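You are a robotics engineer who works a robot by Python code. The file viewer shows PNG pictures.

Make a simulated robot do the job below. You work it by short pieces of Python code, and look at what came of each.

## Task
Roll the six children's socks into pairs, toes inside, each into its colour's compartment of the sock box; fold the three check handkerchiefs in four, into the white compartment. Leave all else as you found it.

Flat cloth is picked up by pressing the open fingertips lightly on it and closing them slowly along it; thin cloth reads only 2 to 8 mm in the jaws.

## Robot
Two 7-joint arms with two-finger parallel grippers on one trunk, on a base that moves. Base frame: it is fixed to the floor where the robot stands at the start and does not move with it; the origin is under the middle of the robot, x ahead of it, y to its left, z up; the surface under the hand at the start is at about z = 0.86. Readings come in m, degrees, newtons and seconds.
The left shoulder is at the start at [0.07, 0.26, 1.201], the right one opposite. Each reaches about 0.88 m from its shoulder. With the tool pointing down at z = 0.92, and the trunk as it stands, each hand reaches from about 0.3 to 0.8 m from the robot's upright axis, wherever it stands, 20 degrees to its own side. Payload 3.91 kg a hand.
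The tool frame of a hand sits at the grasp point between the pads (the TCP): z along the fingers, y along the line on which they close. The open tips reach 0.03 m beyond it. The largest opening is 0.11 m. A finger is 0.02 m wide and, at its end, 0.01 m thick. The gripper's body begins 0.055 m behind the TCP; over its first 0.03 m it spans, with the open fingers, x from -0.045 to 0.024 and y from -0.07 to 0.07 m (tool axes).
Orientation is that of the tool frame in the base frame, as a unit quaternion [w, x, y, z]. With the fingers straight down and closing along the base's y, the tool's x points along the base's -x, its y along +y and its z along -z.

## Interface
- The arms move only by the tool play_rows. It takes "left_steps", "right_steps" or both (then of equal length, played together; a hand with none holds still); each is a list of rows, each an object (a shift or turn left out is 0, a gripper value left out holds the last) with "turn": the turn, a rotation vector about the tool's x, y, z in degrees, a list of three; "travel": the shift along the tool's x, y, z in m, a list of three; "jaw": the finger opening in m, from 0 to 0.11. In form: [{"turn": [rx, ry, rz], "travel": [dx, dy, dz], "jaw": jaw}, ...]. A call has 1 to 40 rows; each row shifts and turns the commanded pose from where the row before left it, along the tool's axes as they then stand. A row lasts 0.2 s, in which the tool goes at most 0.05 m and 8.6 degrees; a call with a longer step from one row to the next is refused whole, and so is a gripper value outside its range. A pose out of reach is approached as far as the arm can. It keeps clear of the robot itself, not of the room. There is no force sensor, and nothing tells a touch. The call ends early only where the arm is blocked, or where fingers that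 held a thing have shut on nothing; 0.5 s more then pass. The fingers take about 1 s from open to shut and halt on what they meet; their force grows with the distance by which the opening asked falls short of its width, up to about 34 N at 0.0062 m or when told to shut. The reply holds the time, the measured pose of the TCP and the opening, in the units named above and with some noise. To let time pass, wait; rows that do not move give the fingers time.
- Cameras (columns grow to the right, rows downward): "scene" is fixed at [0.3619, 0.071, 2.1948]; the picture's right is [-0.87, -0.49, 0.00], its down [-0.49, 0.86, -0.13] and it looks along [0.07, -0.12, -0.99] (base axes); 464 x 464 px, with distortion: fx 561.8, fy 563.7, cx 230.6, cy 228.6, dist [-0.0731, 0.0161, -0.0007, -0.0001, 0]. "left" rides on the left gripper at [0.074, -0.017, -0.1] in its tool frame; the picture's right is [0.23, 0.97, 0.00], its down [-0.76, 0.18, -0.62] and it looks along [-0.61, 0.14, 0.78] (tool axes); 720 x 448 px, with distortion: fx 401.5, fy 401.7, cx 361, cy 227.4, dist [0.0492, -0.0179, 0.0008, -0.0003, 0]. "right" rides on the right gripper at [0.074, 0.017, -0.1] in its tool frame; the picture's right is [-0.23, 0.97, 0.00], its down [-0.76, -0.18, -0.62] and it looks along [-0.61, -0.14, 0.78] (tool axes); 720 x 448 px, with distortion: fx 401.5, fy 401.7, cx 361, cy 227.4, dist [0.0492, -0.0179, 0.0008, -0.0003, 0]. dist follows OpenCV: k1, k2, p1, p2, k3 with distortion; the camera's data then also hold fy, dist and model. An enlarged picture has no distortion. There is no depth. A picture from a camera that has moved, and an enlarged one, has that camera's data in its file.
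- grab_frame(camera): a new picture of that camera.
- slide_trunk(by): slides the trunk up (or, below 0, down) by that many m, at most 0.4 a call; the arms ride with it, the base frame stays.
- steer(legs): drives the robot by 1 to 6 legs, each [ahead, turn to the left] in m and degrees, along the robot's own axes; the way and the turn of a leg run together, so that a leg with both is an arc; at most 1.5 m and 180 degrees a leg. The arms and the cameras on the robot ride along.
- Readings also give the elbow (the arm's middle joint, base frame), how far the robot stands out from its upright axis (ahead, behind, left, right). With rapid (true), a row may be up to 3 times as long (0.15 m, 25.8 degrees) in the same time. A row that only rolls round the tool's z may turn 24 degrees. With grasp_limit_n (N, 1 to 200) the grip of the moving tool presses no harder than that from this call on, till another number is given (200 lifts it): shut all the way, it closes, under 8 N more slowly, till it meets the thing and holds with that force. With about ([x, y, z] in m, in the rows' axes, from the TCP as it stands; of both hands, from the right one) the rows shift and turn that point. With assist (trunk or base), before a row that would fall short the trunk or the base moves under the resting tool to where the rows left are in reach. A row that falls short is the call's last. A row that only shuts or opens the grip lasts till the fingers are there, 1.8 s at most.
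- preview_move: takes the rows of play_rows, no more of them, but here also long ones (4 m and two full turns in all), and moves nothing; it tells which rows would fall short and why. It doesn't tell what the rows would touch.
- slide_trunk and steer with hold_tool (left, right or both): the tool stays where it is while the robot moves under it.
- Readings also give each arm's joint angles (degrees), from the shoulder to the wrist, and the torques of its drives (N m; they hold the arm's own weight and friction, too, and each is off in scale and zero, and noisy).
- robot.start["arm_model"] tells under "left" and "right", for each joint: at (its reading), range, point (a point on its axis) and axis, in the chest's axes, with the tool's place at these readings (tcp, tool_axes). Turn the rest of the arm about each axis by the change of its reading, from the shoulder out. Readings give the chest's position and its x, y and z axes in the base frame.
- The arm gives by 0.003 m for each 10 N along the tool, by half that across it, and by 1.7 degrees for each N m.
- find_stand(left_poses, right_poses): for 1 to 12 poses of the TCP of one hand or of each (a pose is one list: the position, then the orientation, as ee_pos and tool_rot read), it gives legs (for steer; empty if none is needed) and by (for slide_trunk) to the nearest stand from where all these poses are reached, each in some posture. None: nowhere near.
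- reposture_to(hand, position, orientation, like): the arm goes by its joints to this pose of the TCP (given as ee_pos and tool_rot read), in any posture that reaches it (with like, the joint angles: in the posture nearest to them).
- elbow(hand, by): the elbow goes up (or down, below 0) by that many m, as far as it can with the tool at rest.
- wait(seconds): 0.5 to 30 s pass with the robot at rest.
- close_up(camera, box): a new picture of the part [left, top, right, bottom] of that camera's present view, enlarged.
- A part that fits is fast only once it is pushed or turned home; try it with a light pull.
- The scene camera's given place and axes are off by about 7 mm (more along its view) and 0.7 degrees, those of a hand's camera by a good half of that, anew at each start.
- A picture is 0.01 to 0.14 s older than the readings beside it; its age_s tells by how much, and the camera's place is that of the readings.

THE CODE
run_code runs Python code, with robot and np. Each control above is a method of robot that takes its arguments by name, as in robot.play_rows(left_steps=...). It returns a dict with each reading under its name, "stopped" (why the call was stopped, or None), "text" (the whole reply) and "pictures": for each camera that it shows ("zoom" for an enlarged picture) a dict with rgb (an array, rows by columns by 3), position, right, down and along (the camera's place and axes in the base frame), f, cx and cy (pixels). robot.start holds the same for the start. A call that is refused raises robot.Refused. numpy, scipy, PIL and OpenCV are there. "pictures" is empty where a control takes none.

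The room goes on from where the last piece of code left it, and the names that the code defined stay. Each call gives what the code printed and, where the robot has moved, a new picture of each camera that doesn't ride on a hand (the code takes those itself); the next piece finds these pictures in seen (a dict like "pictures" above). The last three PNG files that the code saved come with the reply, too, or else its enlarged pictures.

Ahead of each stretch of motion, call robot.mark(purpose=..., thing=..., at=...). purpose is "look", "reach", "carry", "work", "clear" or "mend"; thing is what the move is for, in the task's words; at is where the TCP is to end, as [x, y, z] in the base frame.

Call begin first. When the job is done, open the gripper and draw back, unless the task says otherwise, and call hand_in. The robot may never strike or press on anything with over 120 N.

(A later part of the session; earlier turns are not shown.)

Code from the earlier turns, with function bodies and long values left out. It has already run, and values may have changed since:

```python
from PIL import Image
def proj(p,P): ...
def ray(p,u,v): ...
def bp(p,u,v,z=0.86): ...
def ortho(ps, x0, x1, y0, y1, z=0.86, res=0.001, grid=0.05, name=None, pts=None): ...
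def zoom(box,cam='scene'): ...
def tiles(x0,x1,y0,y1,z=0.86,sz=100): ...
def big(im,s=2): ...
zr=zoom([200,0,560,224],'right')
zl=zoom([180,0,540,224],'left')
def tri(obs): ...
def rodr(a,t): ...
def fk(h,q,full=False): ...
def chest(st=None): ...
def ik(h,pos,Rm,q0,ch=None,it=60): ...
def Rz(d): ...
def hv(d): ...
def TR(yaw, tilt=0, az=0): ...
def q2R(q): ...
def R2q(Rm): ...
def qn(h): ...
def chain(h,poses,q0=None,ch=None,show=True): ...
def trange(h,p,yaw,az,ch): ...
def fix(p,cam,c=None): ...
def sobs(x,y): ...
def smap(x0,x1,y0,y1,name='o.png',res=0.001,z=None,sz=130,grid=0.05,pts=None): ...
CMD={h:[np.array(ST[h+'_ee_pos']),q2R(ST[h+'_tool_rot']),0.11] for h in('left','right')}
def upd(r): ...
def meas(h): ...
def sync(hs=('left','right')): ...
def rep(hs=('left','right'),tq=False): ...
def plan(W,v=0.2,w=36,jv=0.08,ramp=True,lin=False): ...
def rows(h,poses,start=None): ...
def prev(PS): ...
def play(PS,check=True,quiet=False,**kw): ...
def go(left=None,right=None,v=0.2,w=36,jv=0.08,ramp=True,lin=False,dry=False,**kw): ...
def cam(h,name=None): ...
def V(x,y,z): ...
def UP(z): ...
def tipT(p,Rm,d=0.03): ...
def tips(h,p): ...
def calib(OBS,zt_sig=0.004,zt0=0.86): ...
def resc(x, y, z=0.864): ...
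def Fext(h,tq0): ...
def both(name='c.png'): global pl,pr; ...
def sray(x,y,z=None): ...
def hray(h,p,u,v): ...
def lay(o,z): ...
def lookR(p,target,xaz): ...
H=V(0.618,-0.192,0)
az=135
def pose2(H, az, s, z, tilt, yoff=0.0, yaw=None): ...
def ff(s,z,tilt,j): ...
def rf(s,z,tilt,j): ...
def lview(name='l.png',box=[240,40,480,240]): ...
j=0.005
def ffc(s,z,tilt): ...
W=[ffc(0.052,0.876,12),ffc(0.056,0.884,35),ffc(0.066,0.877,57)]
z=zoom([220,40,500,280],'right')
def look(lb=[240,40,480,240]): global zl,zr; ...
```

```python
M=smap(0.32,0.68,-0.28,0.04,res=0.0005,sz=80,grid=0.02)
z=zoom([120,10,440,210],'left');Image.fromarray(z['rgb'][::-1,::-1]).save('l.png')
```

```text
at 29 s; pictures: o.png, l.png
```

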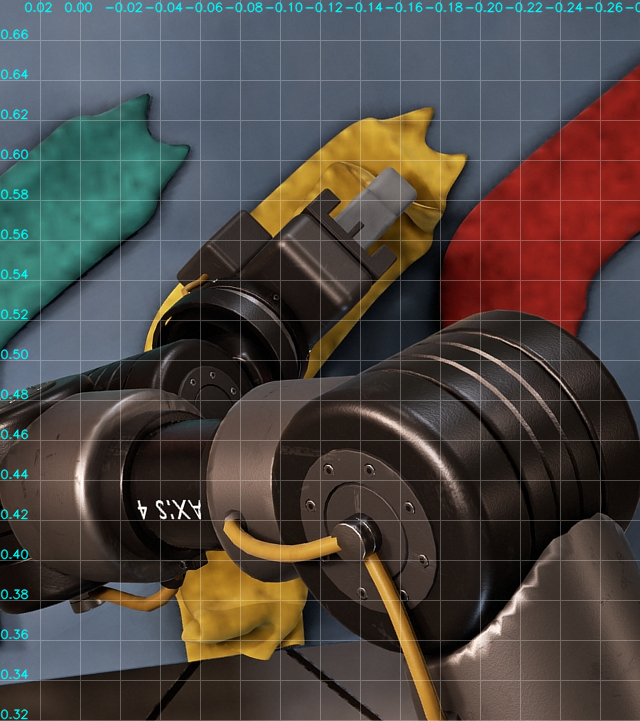

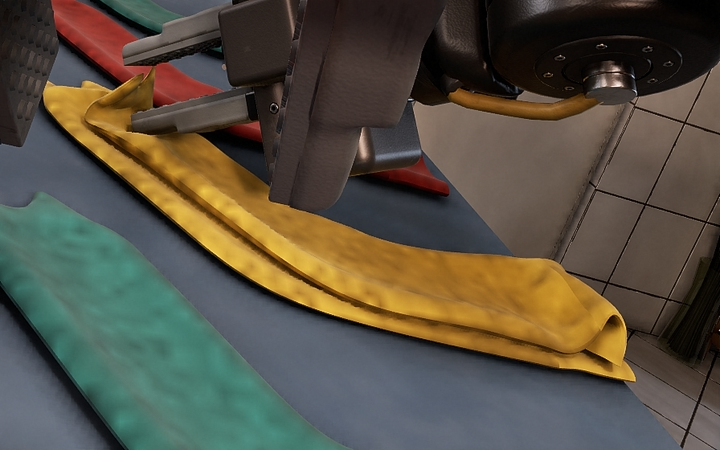

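```python
H=V(0.6205,-0.1895,0)
robot.mark(purpose='mend',thing='yellow socks',at=ff(0.044,0.8615,-2,0.03)[0].tolist())
W=[ff(0.066,0.895,35,0.028),ff(0.047,0.898,10,0.031),ff(0.043,0.872,0,0.031),ff(0.043,0.8612,-2,0.031)]
go(right=W,v=0.07,w=34)
look([320,120,450,200])
```

```text
right t=31.5 [ 0.6014 -0.1706  0.8934] err mm [-0.4  0.2  2.8] deg [0.2 0.  0.1] jaw 0.0314 q [101, 13, -124, 76, -60, 19, 109] [19.69, 1.12, 6.06, -2.93, 0.27, 0.2, 0.06]
at 32 s; pictures: scene, a.png
```

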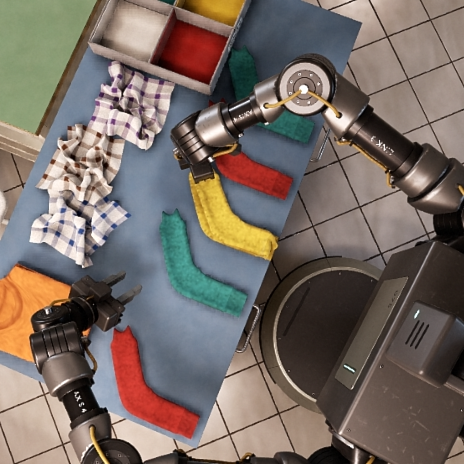

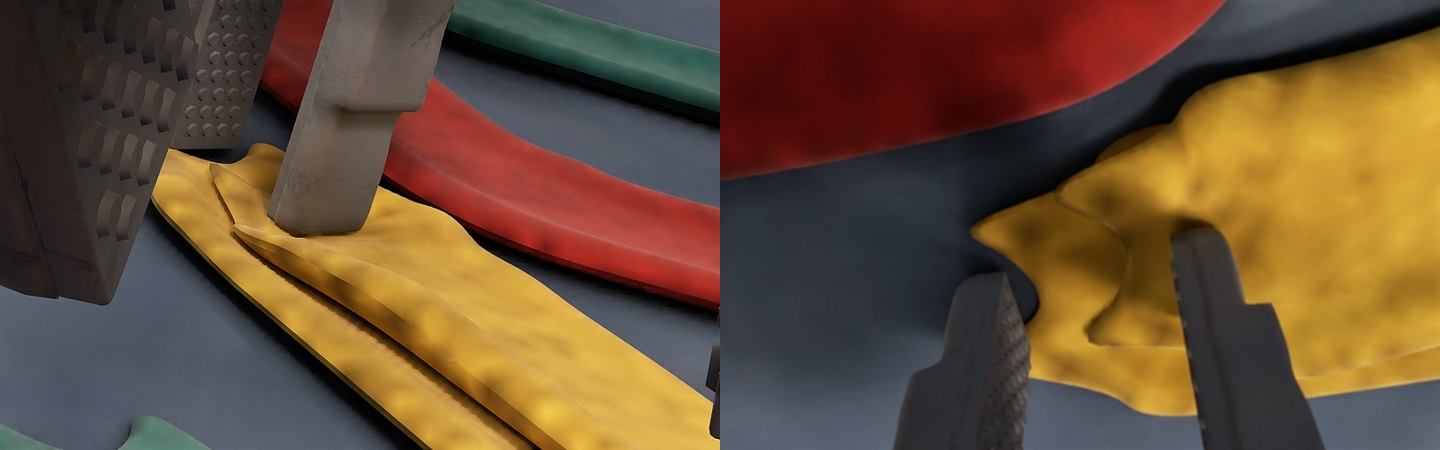

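```python
robot.mark(purpose='work',thing='yellow socks',at=ff(0.10,0.875,45,0.005)[0].tolist())
go(right=[ff(0.043,0.8627,-4,0.029),ff(0.043,0.8627,-4,0.014),ff(0.043,0.8632,-4,0.003)],jv=0.025,w=15,ramp=False,lin=True,quiet=True)
go(right=[(None,None,0.0)],ramp=False,jv=0.1)
look([320,120,450,200]);Image.open('a.png').save('b.png')
j=0.004
go(right=[ffc(0.047,0.885,10),ffc(0.070,0.898,28)],v=0.08,w=30)
look([300,110,460,210])
```

```text
right t=34.1 [ 0.5922 -0.1613  0.8941] err mm [-0.4  0.3  1.1] deg [ 0.   0.2 -0.1] jaw 0.0025 q [100, 14, -123, 78, -61, 20, 111] [21.35, 0.72, 5.63, -3.25, 0.28, 0.14, 0.17]
  right t=35.9 [ 0.5619 -0.1308  0.9263] err mm [-0.4  0.5  0.9] deg [ 0.  -0.3  0.1] jaw 0.0028 q [107, 0, -126, 97, -74, -5, 140] [21.05, 3.04, 6.21, -3.66, -0.7, -0.07, 0.22]
at 36 s; pictures: scene, b.png, a.png
```

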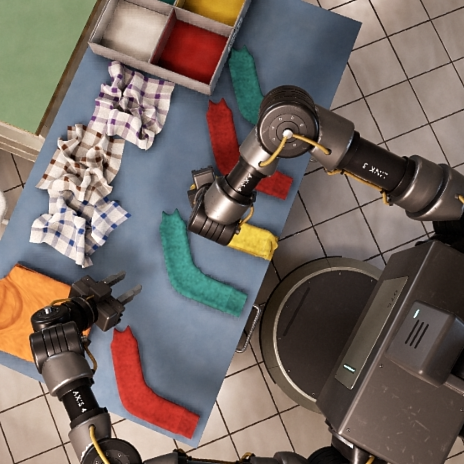

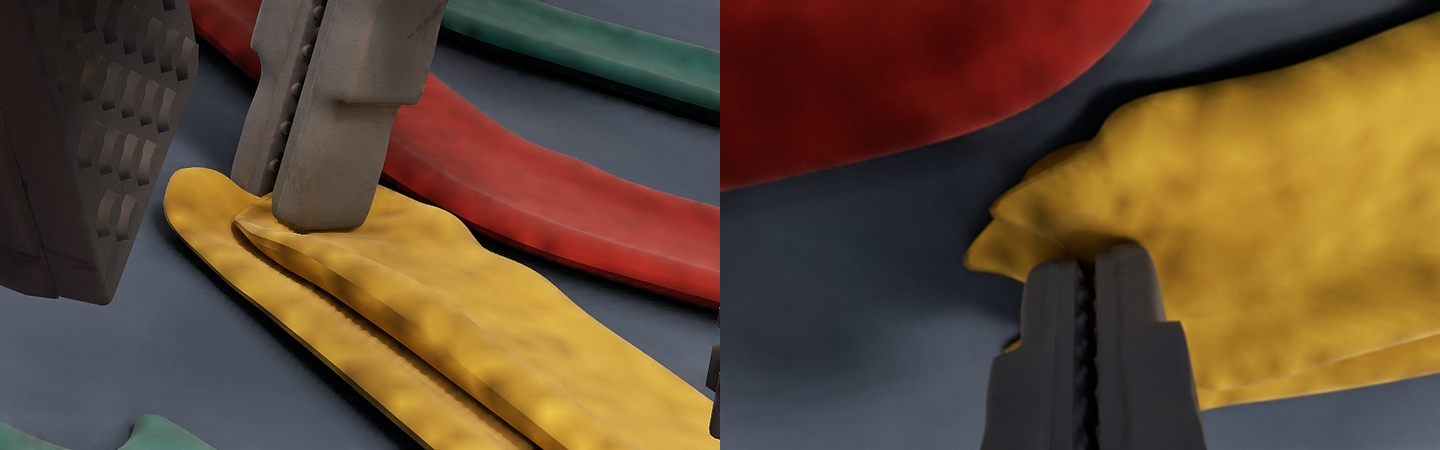

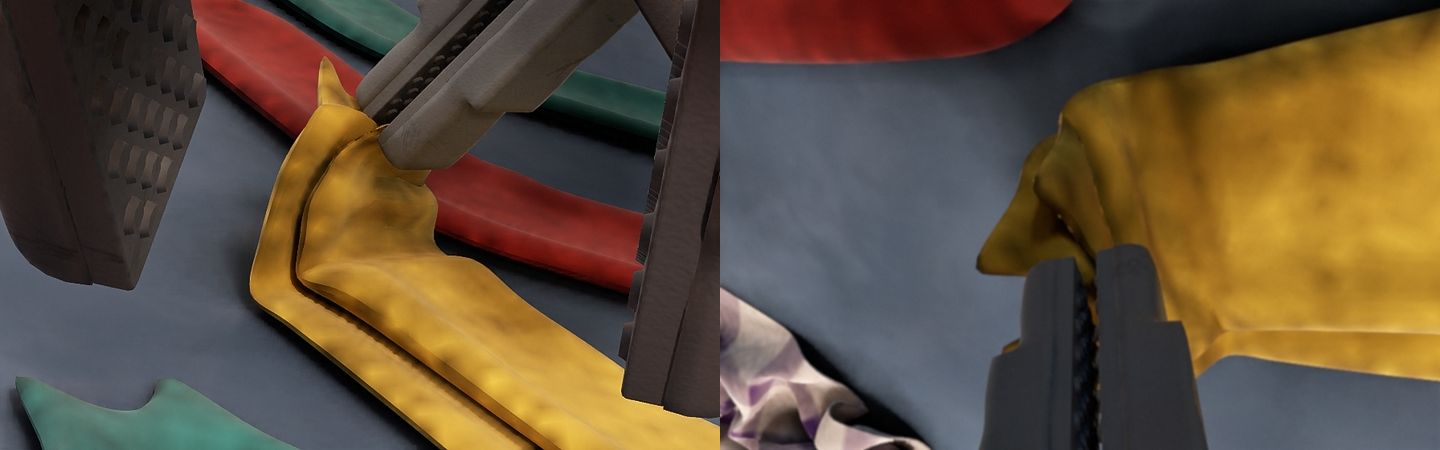

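```python
W=[ffc(0.093,0.891,38),ffc(0.105,0.876,42)]
go(right=W,v=0.07,w=30)
look([280,100,440,200]);Image.open('a.png').save('b.png')
go(right=[rf(0.105,0.879,35,0.012),rf(0.109,0.876,15,0.02)],v=0.05,w=25,jv=0.03)
look([280,100,440,200])
```

```text
right t=37.8 [ 0.5323 -0.1022  0.9002] err mm [-0.8 -0.1  0.6] deg [0.2 0.  0.1] jaw 0.0028 q [104, -16, -134, 98, -80, -9, 157] [18.15, 3.32, 3.68, -2.85, -1.08, -0.13, 0.17]
  right t=39.4 [ 0.5309 -0.0997  0.9028] err mm [-0.2  0.4  0.4] deg [-0.2 -0.1  0.2] jaw 0.0196 q [106, 1, -124, 98, -66, 1, 139] [20.11, 2.2, 7.04, -3.05, -0.23, 0.01, 0.25]
at 40 s; pictures: scene, b.png, a.png
```

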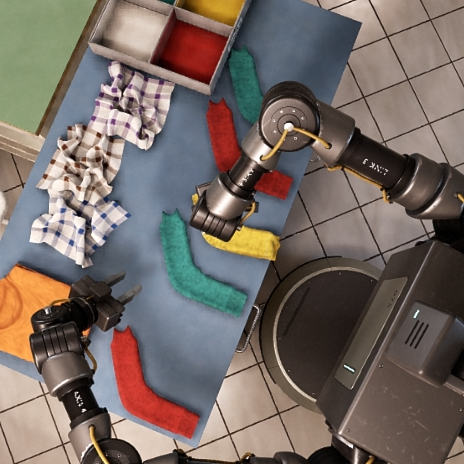

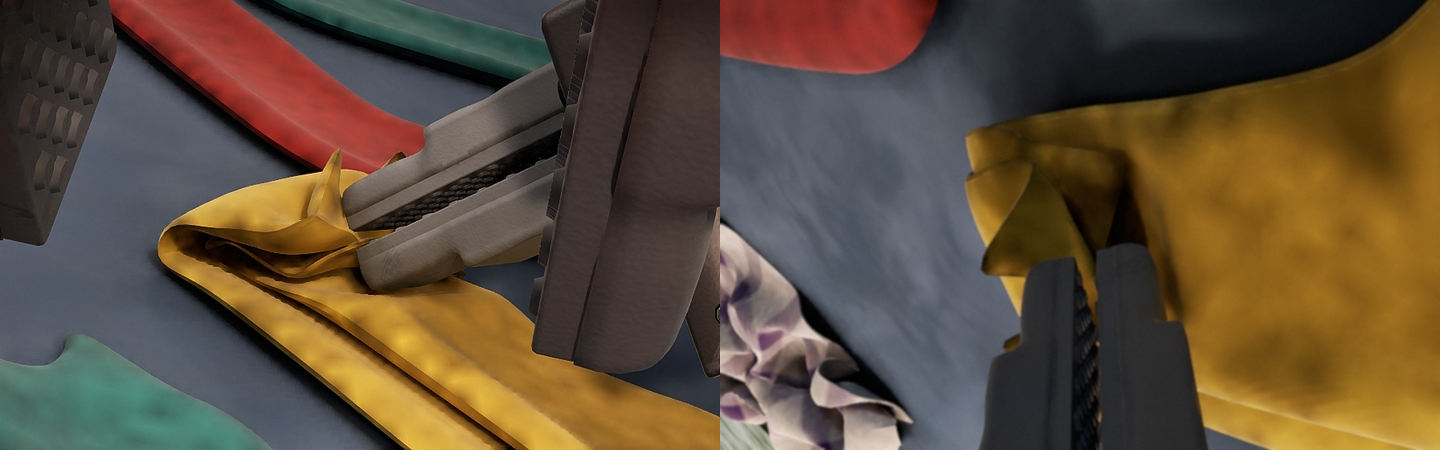

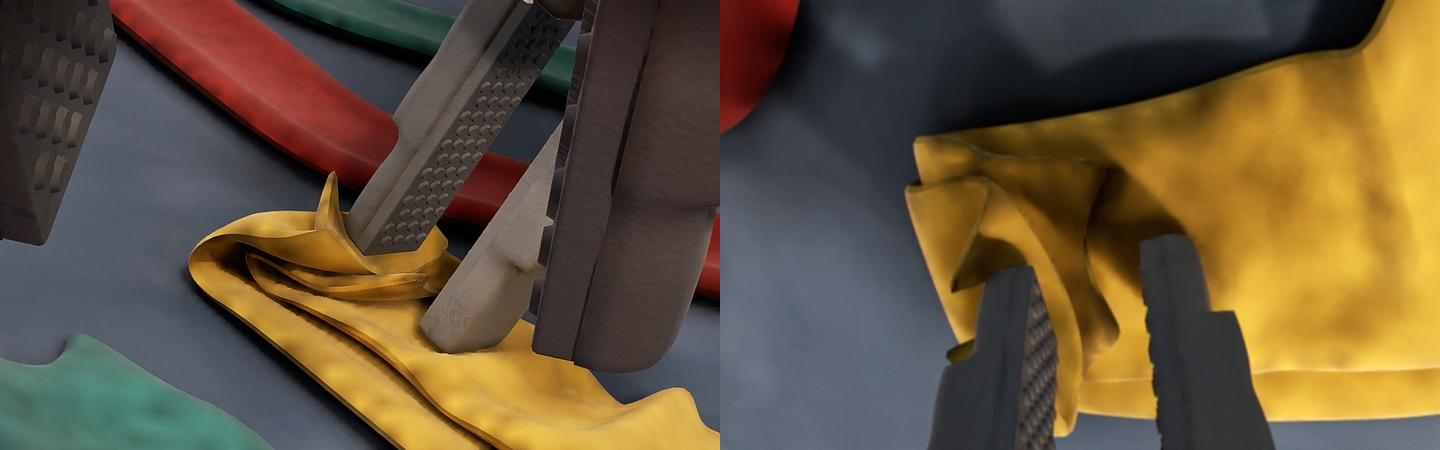

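```python
go(right=[rf(0.113,0.888,10,0.024)],v=0.04,w=25,jv=0.03)
look([280,100,440,200])
```

```text
right t=40.7 [ 0.5281 -0.0969  0.9161] err mm [-0.5  0.7  0.6] deg [-0.1  0.   0.2] jaw 0.0238 q [107, 4, -122, 98, -65, 6, 136] [21.33, 1.91, 6.56, -3.83, -0.34, 0.0, 0.16]
at 41 s; pictures: scene, a.png
```

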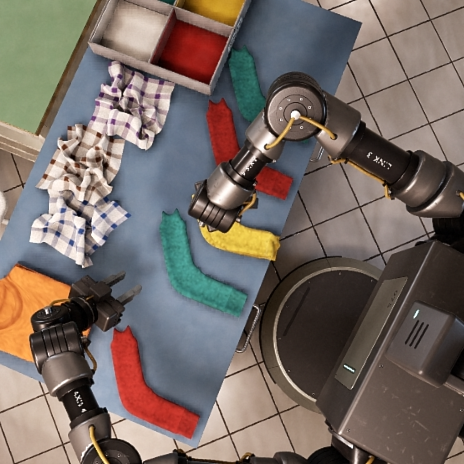

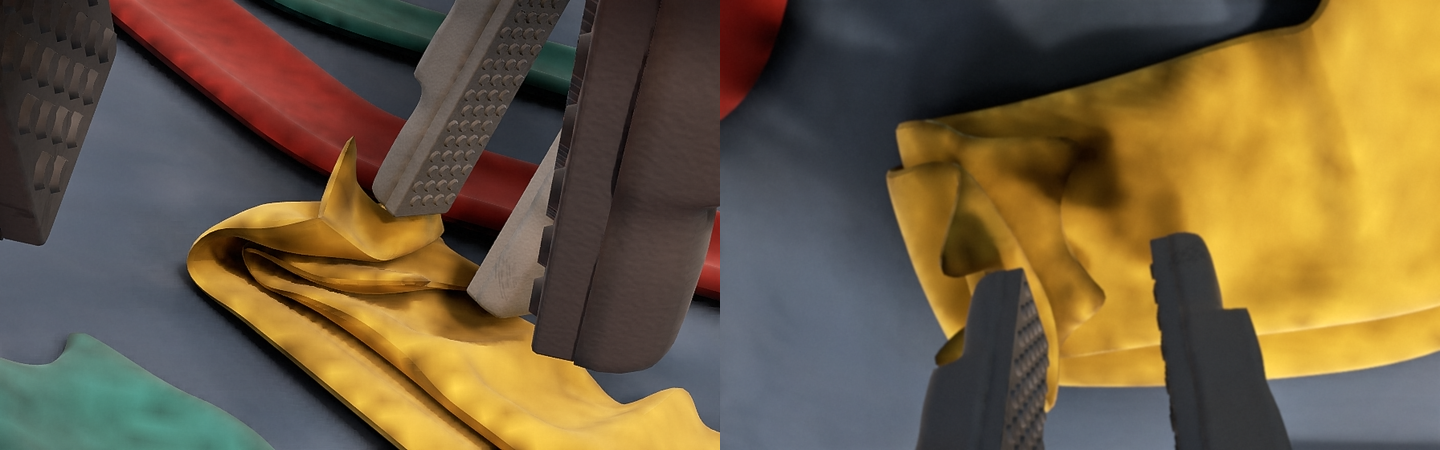

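```python
go(right=[rf(0.116,0.908,6,0.035),(*pose2(H,az,0.095,0.912,-6),0.07)],v=0.08,w=25,jv=0.06)
look([280,100,440,200])
pl=cam('left');pr=cam('right')
ortho([fix(pr,'right')],0.46,0.64,-0.22,0.0,z=0.872,res=0.0004,grid=0.02,name='b.png');
def sw(P): 
    e=np.asarray(P)[:2]-H[:2];return np.round([e@hv(az)[:2],e@hv(az-90)[:2]],4)
```

```text
right t=42.4 [ 0.5551 -0.1247  0.9418] err mm [-0.4 -0.2 -0. ] deg [-0.   0.2  0.1] jaw 0.07 q [107, 13, -122, 88, -60, 23, 121] [21.77, 1.32, 7.36, -2.97, 0.14, 0.3, 0.08]
at 42 s; pictures: scene, a.png, b.png
```

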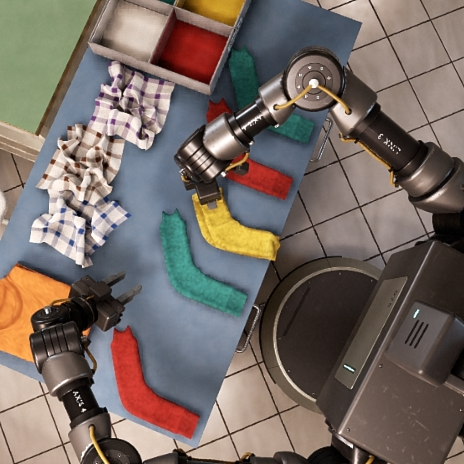

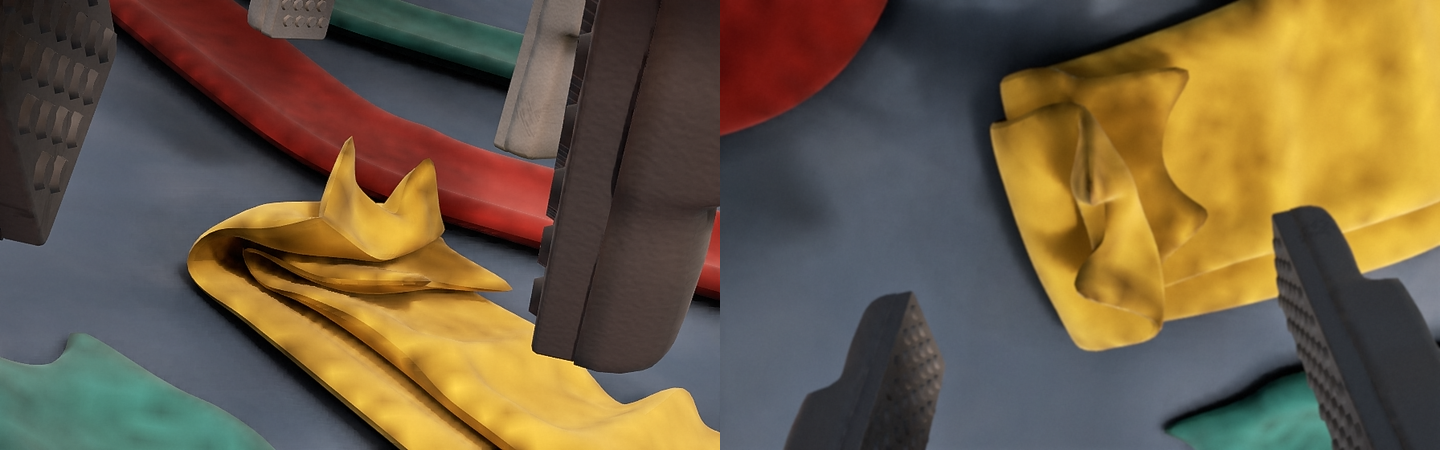

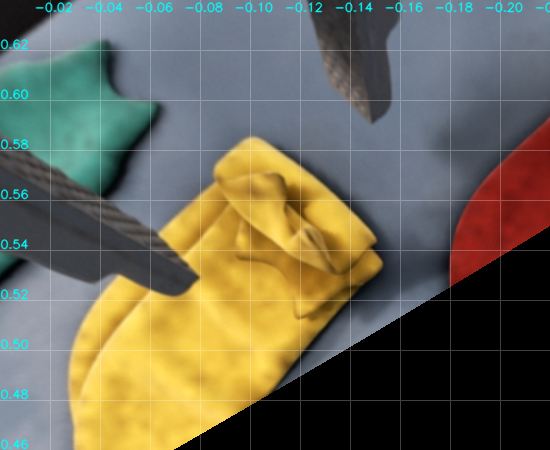

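```python
H=V(0.6215,-0.1885,0)
W=[ff(0.094,0.897,-8,0.045),ff(0.096,0.886,-8,0.042),ff(0.108,0.880,-8,0.042),ff(0.116,0.872,-8,0.042),ff(0.116,0.867,-7,0.042)]
go(right=W,v=0.06,w=25,jv=0.06)
look([280,100,440,200])
```

```text
right t=44.4 [ 0.5569 -0.1237  0.8947] err mm [0.1 0.1 0.5] deg [0.1 0.2 0.1] jaw 0.0451 q [102, 13, -122, 85, -58, 20, 119] [21.4, 1.34, 7.02, -2.6, 0.25, 0.28, 0.28]
at 45 s; pictures: scene, a.png
```

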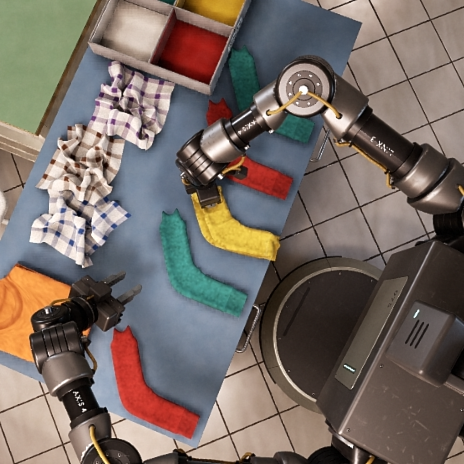

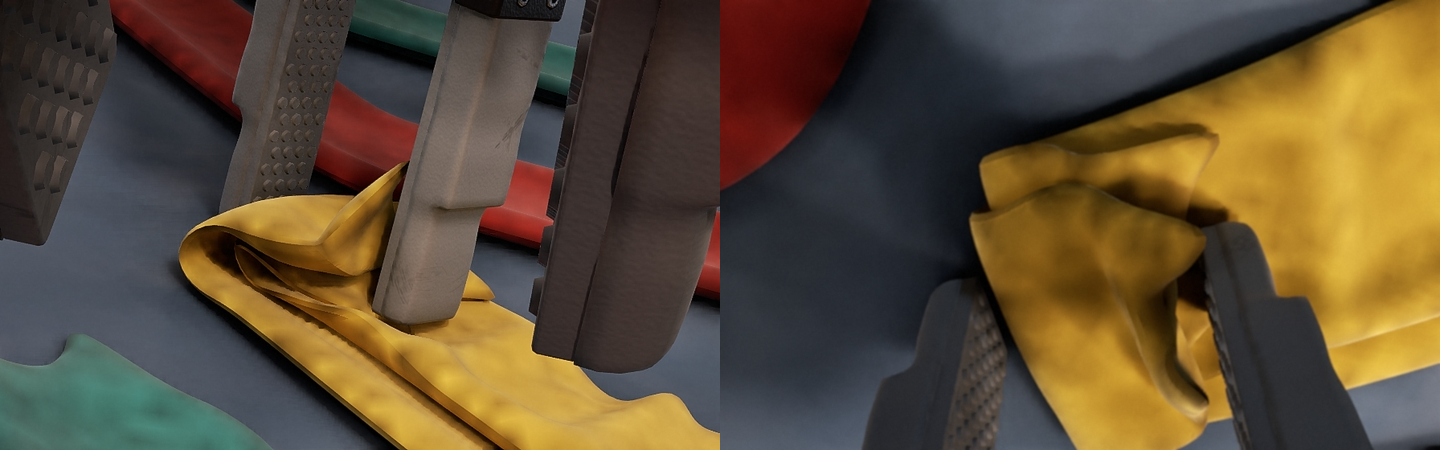

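```python
go(right=[ff(0.1175,0.8675,-6,0.036),ff(0.1175,0.869,12,0.028),ff(0.118,0.872,28,0.020)],v=0.04,w=20,jv=0.02)
look([280,100,440,200])
```

```text
right t=47.2 [ 0.534  -0.1012  0.9039] err mm [-0.3  0.1  0.7] deg [ 0.1 -0.1  0.1] jaw 0.0182 q [106, -6, -128, 98, -73, -5, 147] [19.42, 2.77, 4.69, -2.54, -0.77, 0.1, 0.3]
at 47 s; pictures: scene, a.png
```

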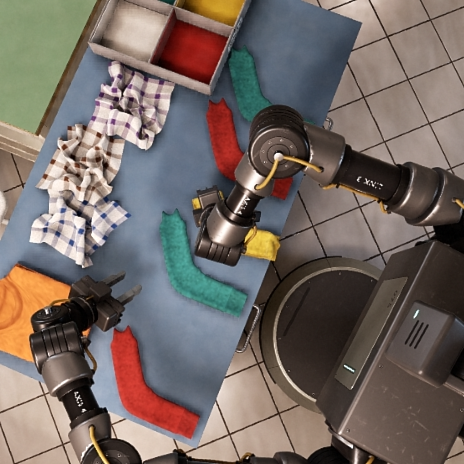

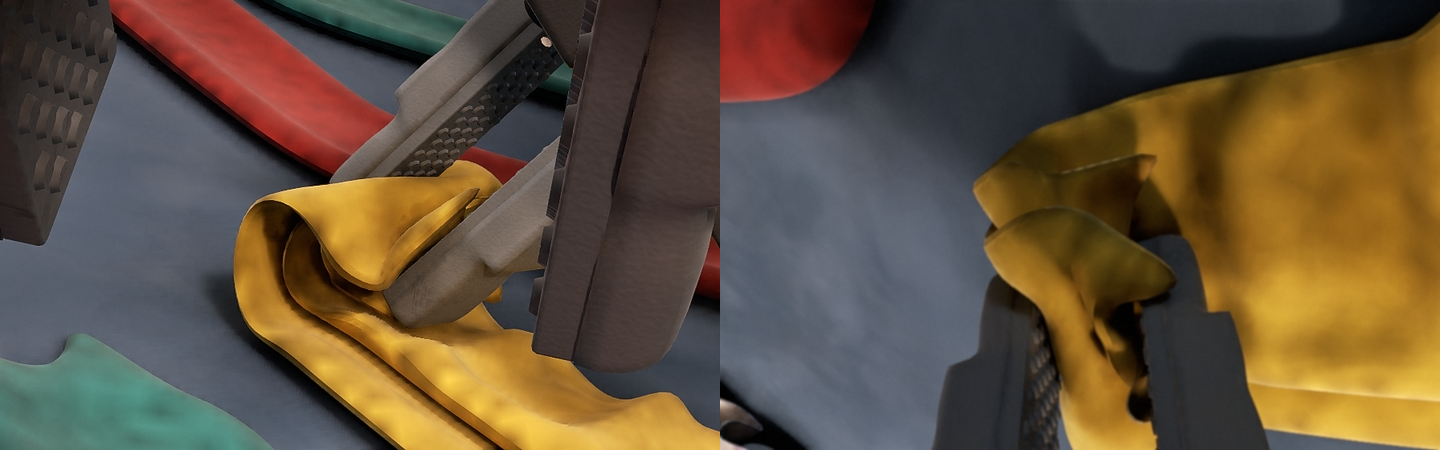

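```python
go(right=[rf(0.110,0.884,28,0.018),rf(0.122,0.885,26,0.018)],v=0.03,w=20,jv=0.02)
look([270,100,430,200])
```

```text
right t=48.6 [ 0.5191 -0.0871  0.9082] err mm [-1.1  0.1  0.2] deg [-0.  -0.2  0.1] jaw 0.0182 q [107, -7, -126, 100, -72, -3, 149] [19.25, 3.74, 5.3, -3.33, -0.85, -0.19, 0.17]
at 49 s; pictures: scene, a.png
```

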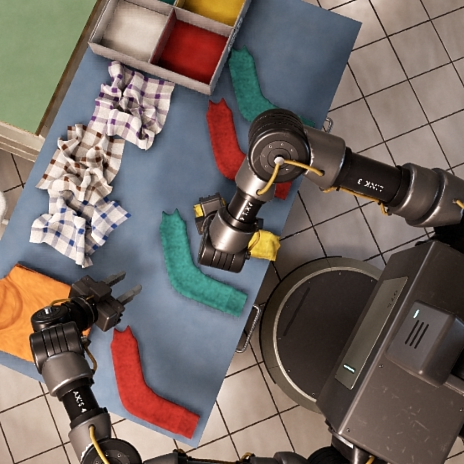

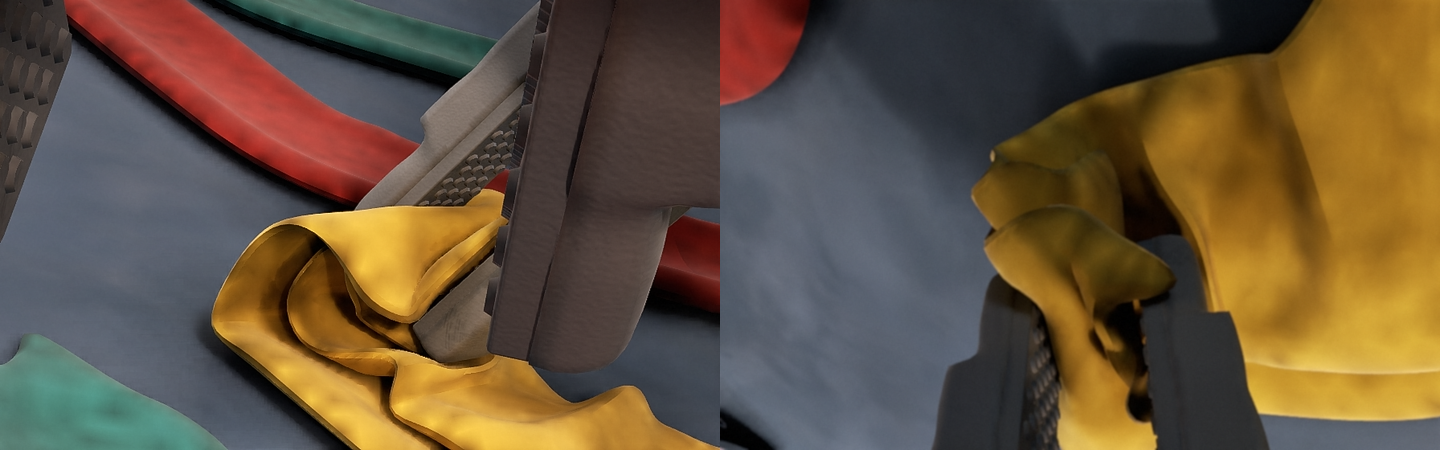

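```python
z=zoom([120,10,440,210],'left');Image.fromarray(z['rgb'][::-1,::-1]).save('l.png')
pr=cam('right','r.png')
def ltri(uvL,uvR,zl_=None,zr_=None):
    a=zl_ or zl;b=zr_ or zr;h,w=a['rgb'].shape[:2]
    P,e=tri([hray('left',a,w-1-uvL[0],h-1-uvL[1]),hray('right',b,uvR[0]-720,uvR[1])]);return sw(P),round(P[2],4),round(e[0],4)
print(zl['rgb'].shape,zr['rgb'].shape)
def lplane(uvL,w0,a=None):
    a=a or zl;h,w=a['rgb'].shape[:2];o,dv=hray('left',a,w-1-uvL[0],h-1-uvL[1]);n=hv(az-90)
    t=(w0-(o[:2]-H[:2])@n[:2])/(dv@n);P=o+t*dv;return sw(P),round(P[2],4)
for uv in[(214,335),(275,226),(410,318),(500,220),(392,410),(392,370)]: print(uv,lplane(uv,0.036),lplane(uv,0.02))
```

```text
(450, 720, 3) (450, 720, 3)
(214, 335) (array([0.1112, 0.036 ]), np.float64(0.8586)) (array([0.0984, 0.02  ]), np.float64(0.8491))
(275, 226) (array([0.1165, 0.036 ]), np.float64(0.8879)) (array([0.1039, 0.02  ]), np.float64(0.88))
(410, 318) (array([0.1561, 0.036 ]), np.float64(0.8896)) (array([0.1457, 0.02  ]), np.float64(0.8818))
(500, 220) (array([0.1668, 0.036 ]), np.float64(0.9172)) (array([0.1571, 0.02  ]), np.float64(0.9109))
(392, 410) (array([0.16 , 0.036]), np.float64(0.8713)) (array([0.1498, 0.02  ]), np.float64(0.8625))
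(392, 370) (array([0.1566, 0.036 ]), np.float64(0.8782)) (array([0.1463, 0.02  ]), np.float64(0.8698))
at 49 s; pictures: l.png, r.png
```

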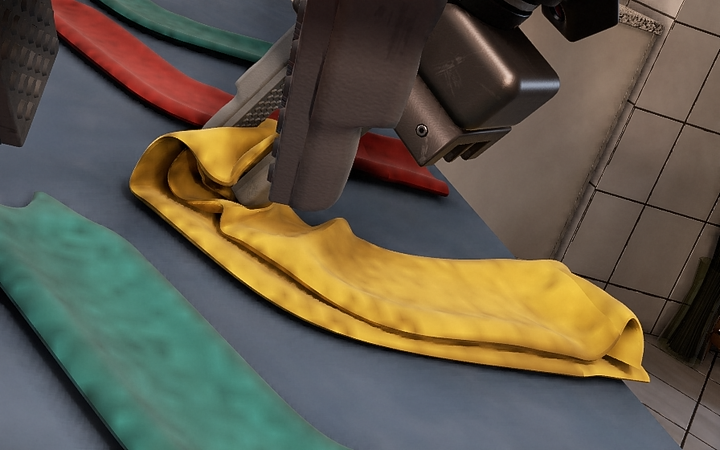

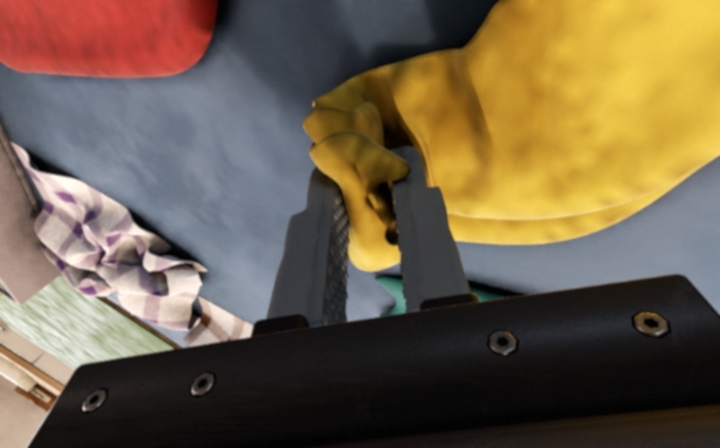

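```python
robot.mark(purpose='mend',thing='yellow socks',at=rf(0.103,0.881,-10,0.04)[0].tolist())
go(right=[rf(0.112,0.886,26,0.018),rf(0.102,0.882,24,0.018)],v=0.03,w=20,jv=0.02,quiet=True)
look([270,100,430,200]);Image.open('a.png').save('b.png')
go(right=[rf(0.103,0.881,10,0.028),rf(0.104,0.881,-10,0.045)],v=0.05,w=25,jv=0.03)
look([270,100,430,200])
```

```text
right t=51.9 [ 0.5353 -0.1034  0.9148] err mm [-0.7 -0.4  0.3] deg [ 0.  -0.2  0.1] jaw 0.0434 q [103, 13, -120, 90, -58, 21, 123] [21.57, 0.39, 8.05, -3.45, 0.49, 0.3, 0.29]
at 52 s; pictures: scene, b.png, a.png
```

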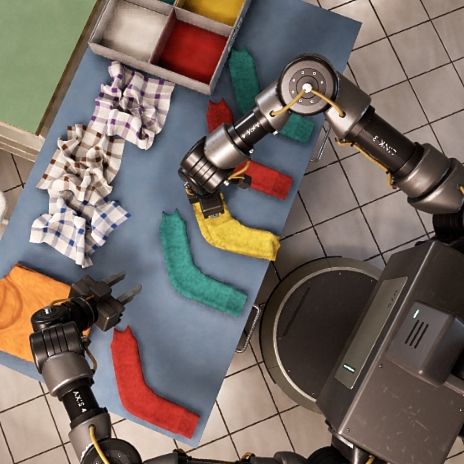

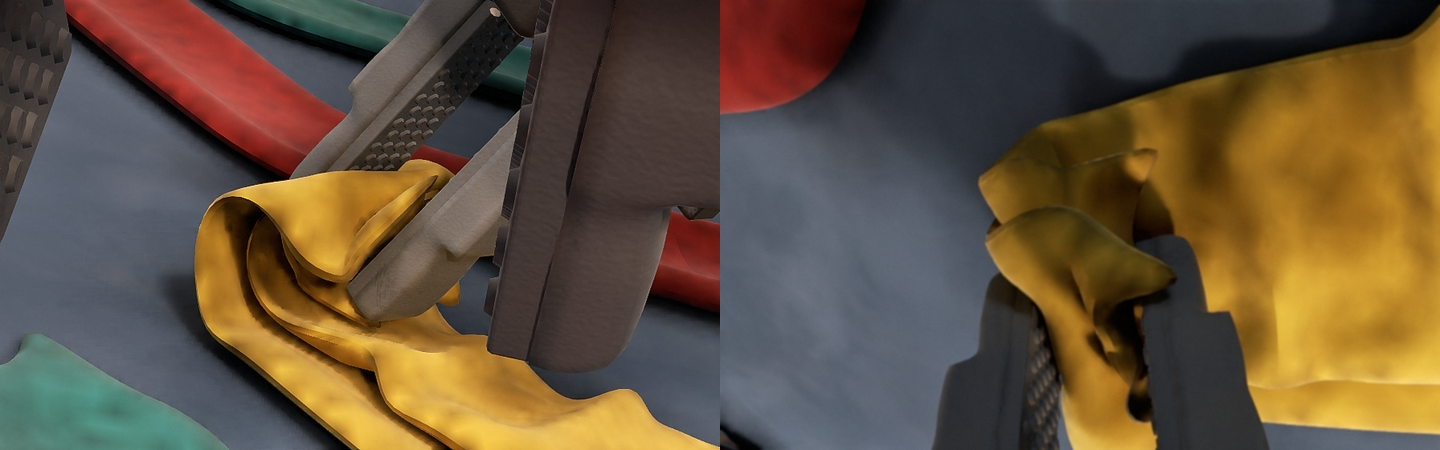

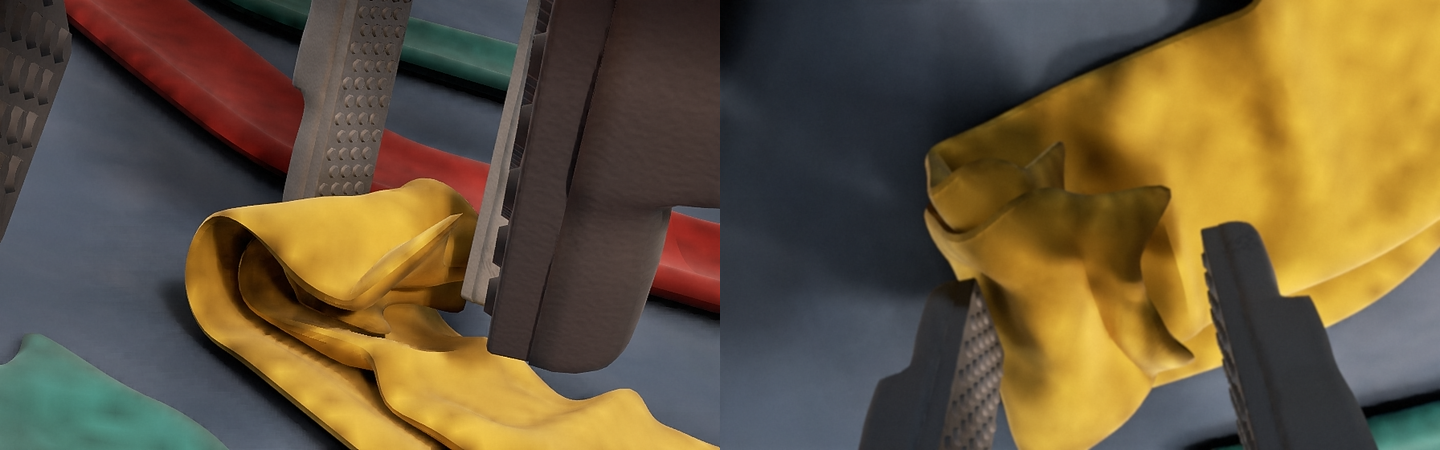

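```python
robot.mark(purpose='work',thing='yellow socks',at=rf(0.14,0.882,-10,0.06)[0].tolist())
CMD['right'][2]=0.0434
go(right=[rf(0.114,0.8845,-10,0.052),rf(0.128,0.885,-10,0.06)],v=0.035,w=25,jv=0.03)
look([260,100,420,200])
```

```text
right t=53.3 [ 0.5136 -0.081   0.92  ] err mm [-0.2 -0.2  0.2] deg [ 0.  -0.2  0.2] jaw 0.0582 q [103, 12, -117, 94, -58, 19, 128] [21.22, 1.56, 7.26, -2.87, 0.34, 0.32, 0.13]
at 53 s; pictures: scene, a.png
```

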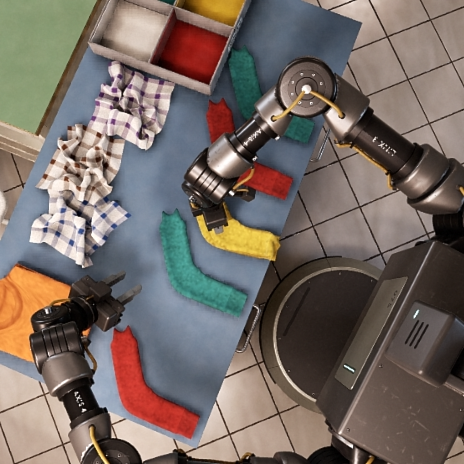

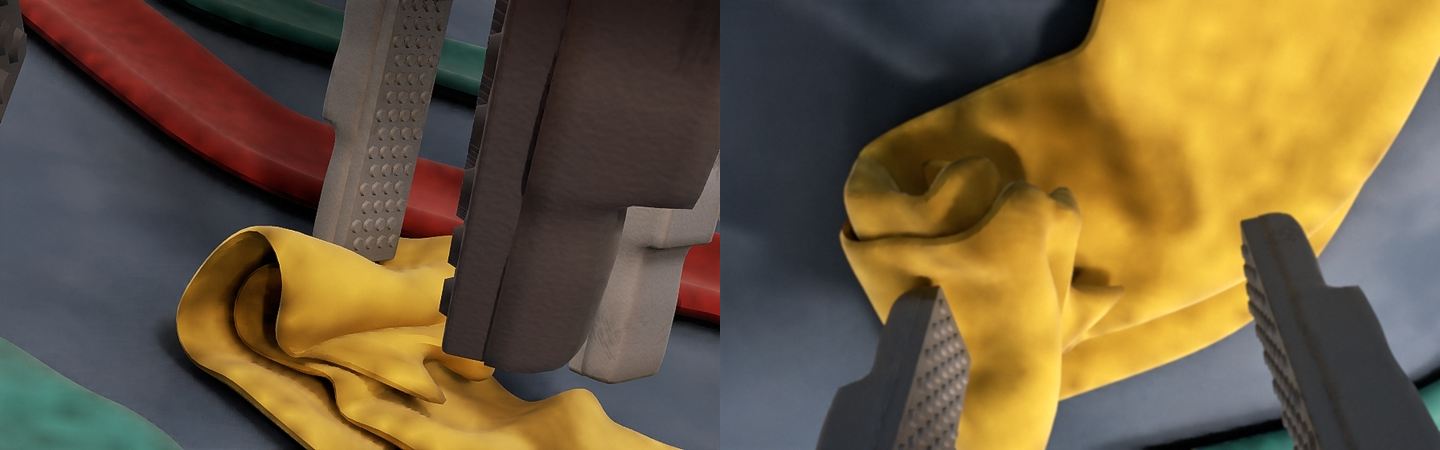

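```python
go(right=[rf(0.142,0.883,-10,0.06),rf(0.154,0.878,-10,0.06)],v=0.035,w=25,jv=0.03)
look([250,90,410,190])
```

```text
right t=54.8 [ 0.4947 -0.0626  0.9132] err mm [-0.7 -0.2  0.4] deg [ 0.1 -0.   0.2] jaw 0.0582 q [102, 10, -116, 97, -58, 17, 132] [20.55, 2.81, 7.22, -2.49, 0.43, 0.24, 0.14]
at 55 s; pictures: scene, a.png
```

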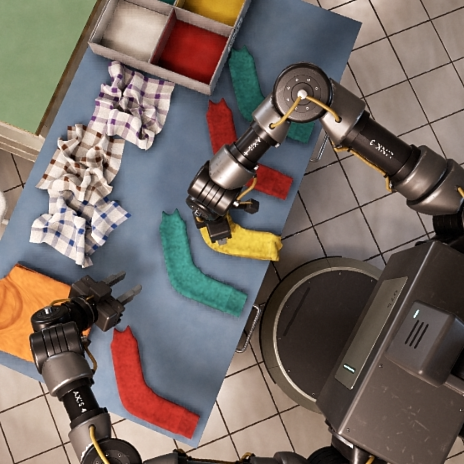

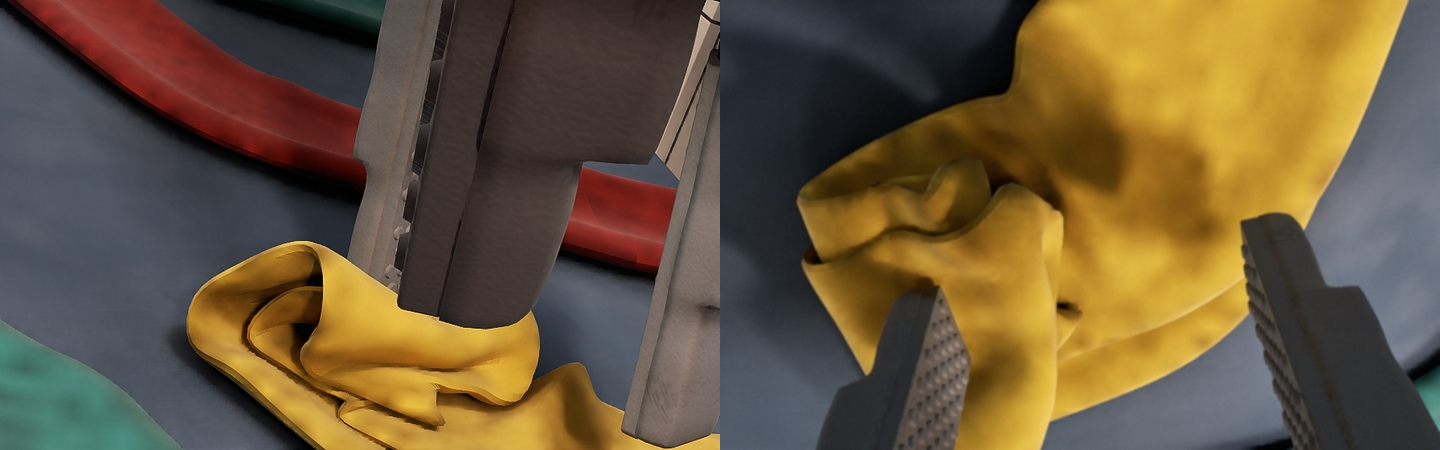

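```python
p,Rm=pose2(H,az,0.135,0.915,-8)
go(right=[rf(0.150,0.90,-10,0.06),(p,TR(60,-8,150),0.07)],v=0.08,w=25,jv=0.05)
look([250,90,410,190])
pr=cam('right')
ortho([fix(pr,'right')],0.42,0.60,-0.2,0.02,z=0.875,res=0.0004,grid=0.02,name='b.png');
M=smap(0.32,0.60,-0.2,0.04,res=0.0005,sz=80,grid=0.02,z=0.872)
```

```text
right t=56.5 [ 0.5285 -0.096   0.9451] err mm [-0.5 -0.   0.4] deg [-0.1  0.2  0. ] jaw 0.0703 q [108, 10, -121, 91, -59, 25, 111] [21.68, 2.3, 6.94, -2.9, 0.34, 0.27, 0.17]
at 56 s; pictures: scene, a.png, b.png, o.png
```

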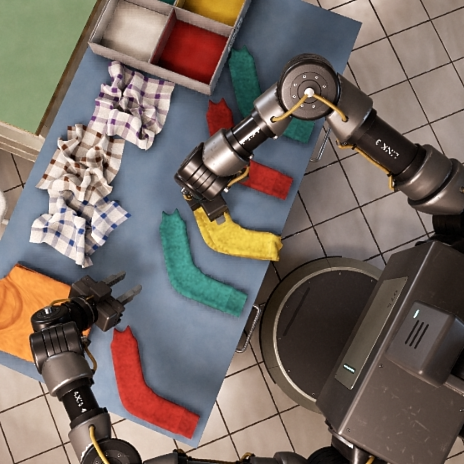

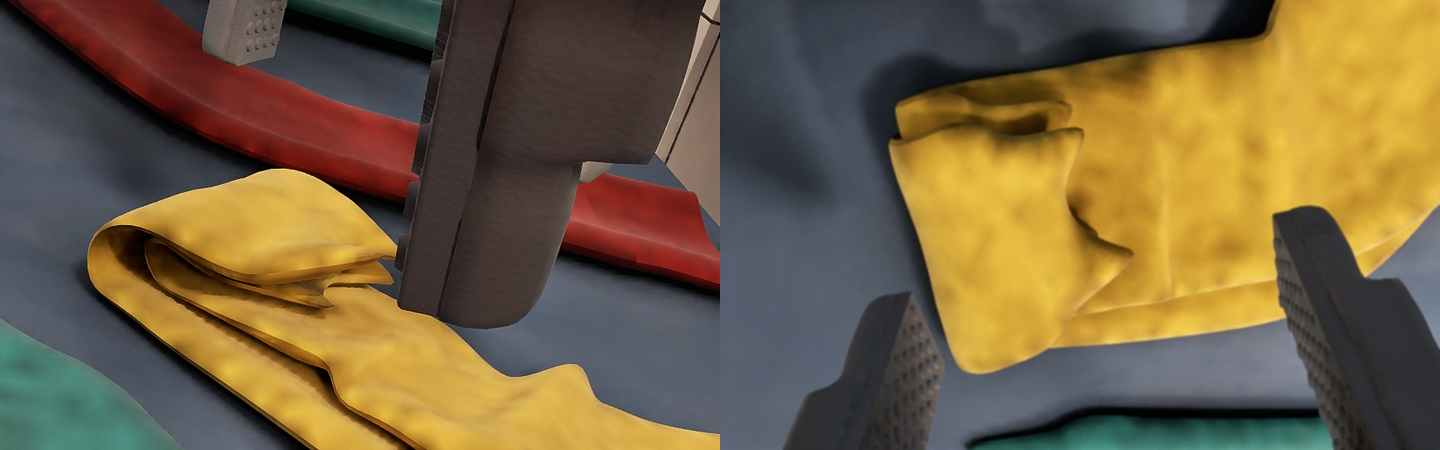

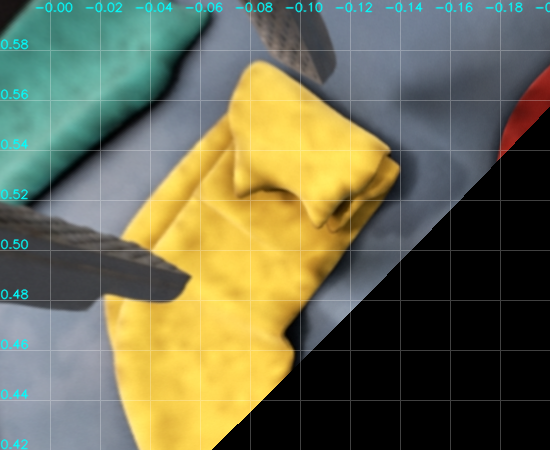

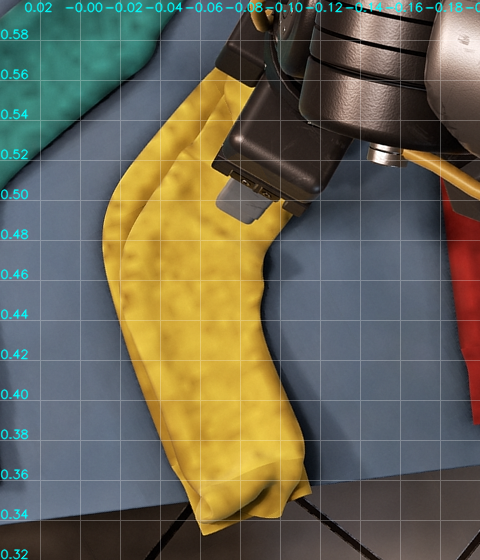

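```python
H=V(0.555,-0.1085,0);az=146
robot.mark(purpose='mend',thing='yellow socks',at=ff(0.021,0.868,-11,0.032)[0].tolist())
go(right=[ff(0.021,0.895,-11,0.033),ff(0.021,0.8672,-10,0.033)],v=0.07,w=25,jv=0.07)
look([260,100,420,200]);Image.open('a.png').save('b.png')
def shut(W,h='right',jv=0.025,w=15):
    go(**{h:W},jv=jv,w=w,ramp=False,lin=True,quiet=True);go(**{h:[(None,None,0.0)]},ramp=False,jv=0.2)
shut([ff(0.021,0.8675,-9,0.022),ff(0.021,0.868,2,0.010)])
look([260,100,420,200])
```

```text
right t=58.1 [ 0.556  -0.1094  0.8955] err mm [ 0.6 -0.6  1.6] deg [-0.1 -0.2  0. ] jaw 0.0484 q [101, 10, -123, 82, -58, 25, 107] [20.5, 0.76, 6.25, -2.22, 0.49, 0.58, 0.28]
  right t=61.2 [ 0.5405 -0.0988  0.8986] err mm [-0.4  0.2  0.4] deg [ 0.2 -0.  -0. ] jaw 0.007 q [104, 7, -123, 92, -59, 11, 118] [20.96, 1.49, 7.2, -3.33, -0.02, 0.1, 0.18]
at 61 s; pictures: scene, b.png, a.png
```

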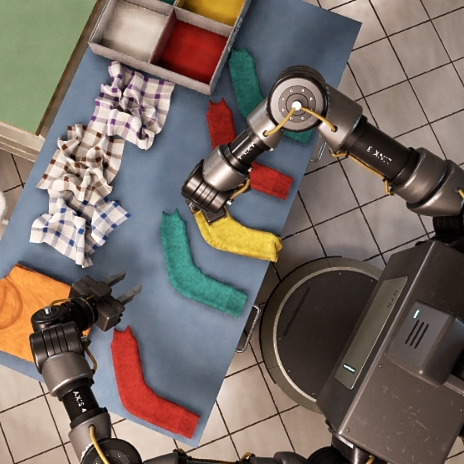

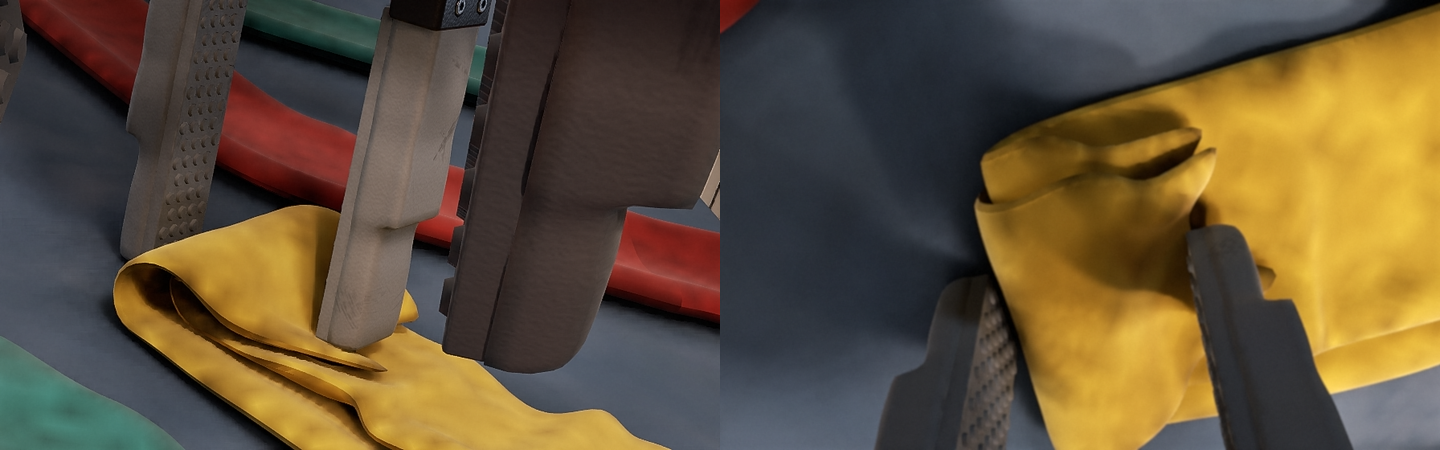

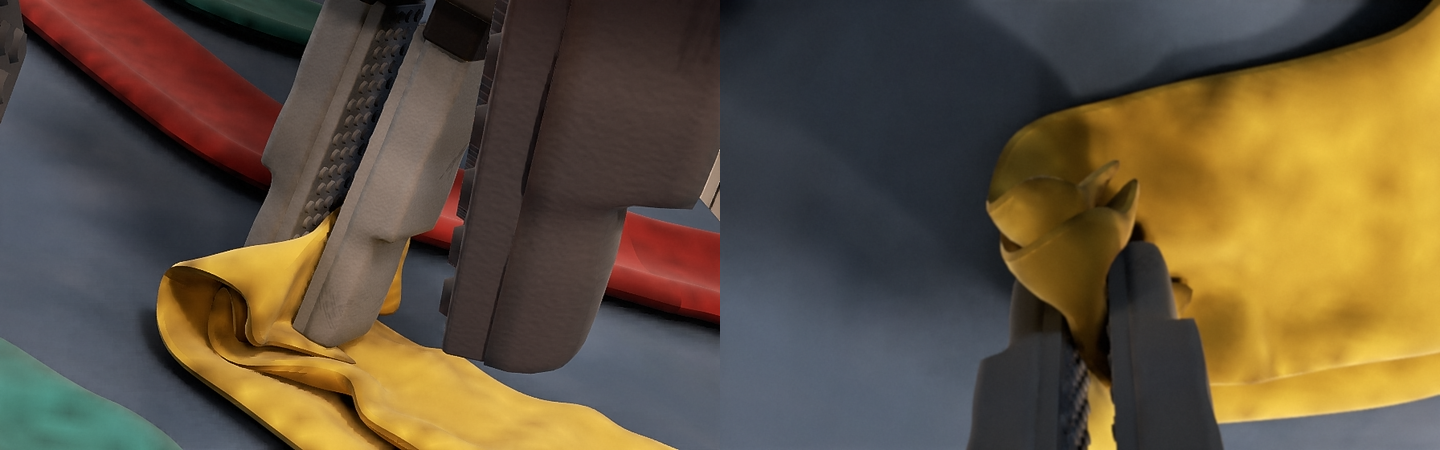

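```python
robot.mark(purpose='work',thing='yellow socks',at=ff(0.054,0.88,45,0.007)[0].tolist())
j=0.007
W=[ffc(0.024,0.884,12),ffc(0.040,0.889,32),ffc(0.054,0.880,47)]
go(right=W,v=0.07,w=30)
look([250,90,410,190])
```

```text
right t=64.1 [ 0.4947 -0.0678  0.9041] err mm [ 0.7 -0.4  1.1] deg [0.4 0.3 0.1] jaw 0.0067 q [105, -23, -133, 106, -84, -15, 164] [15.36, 2.49, 4.77, -1.18, -0.92, 0.25, 0.13]
at 64 s; pictures: scene, a.png
```

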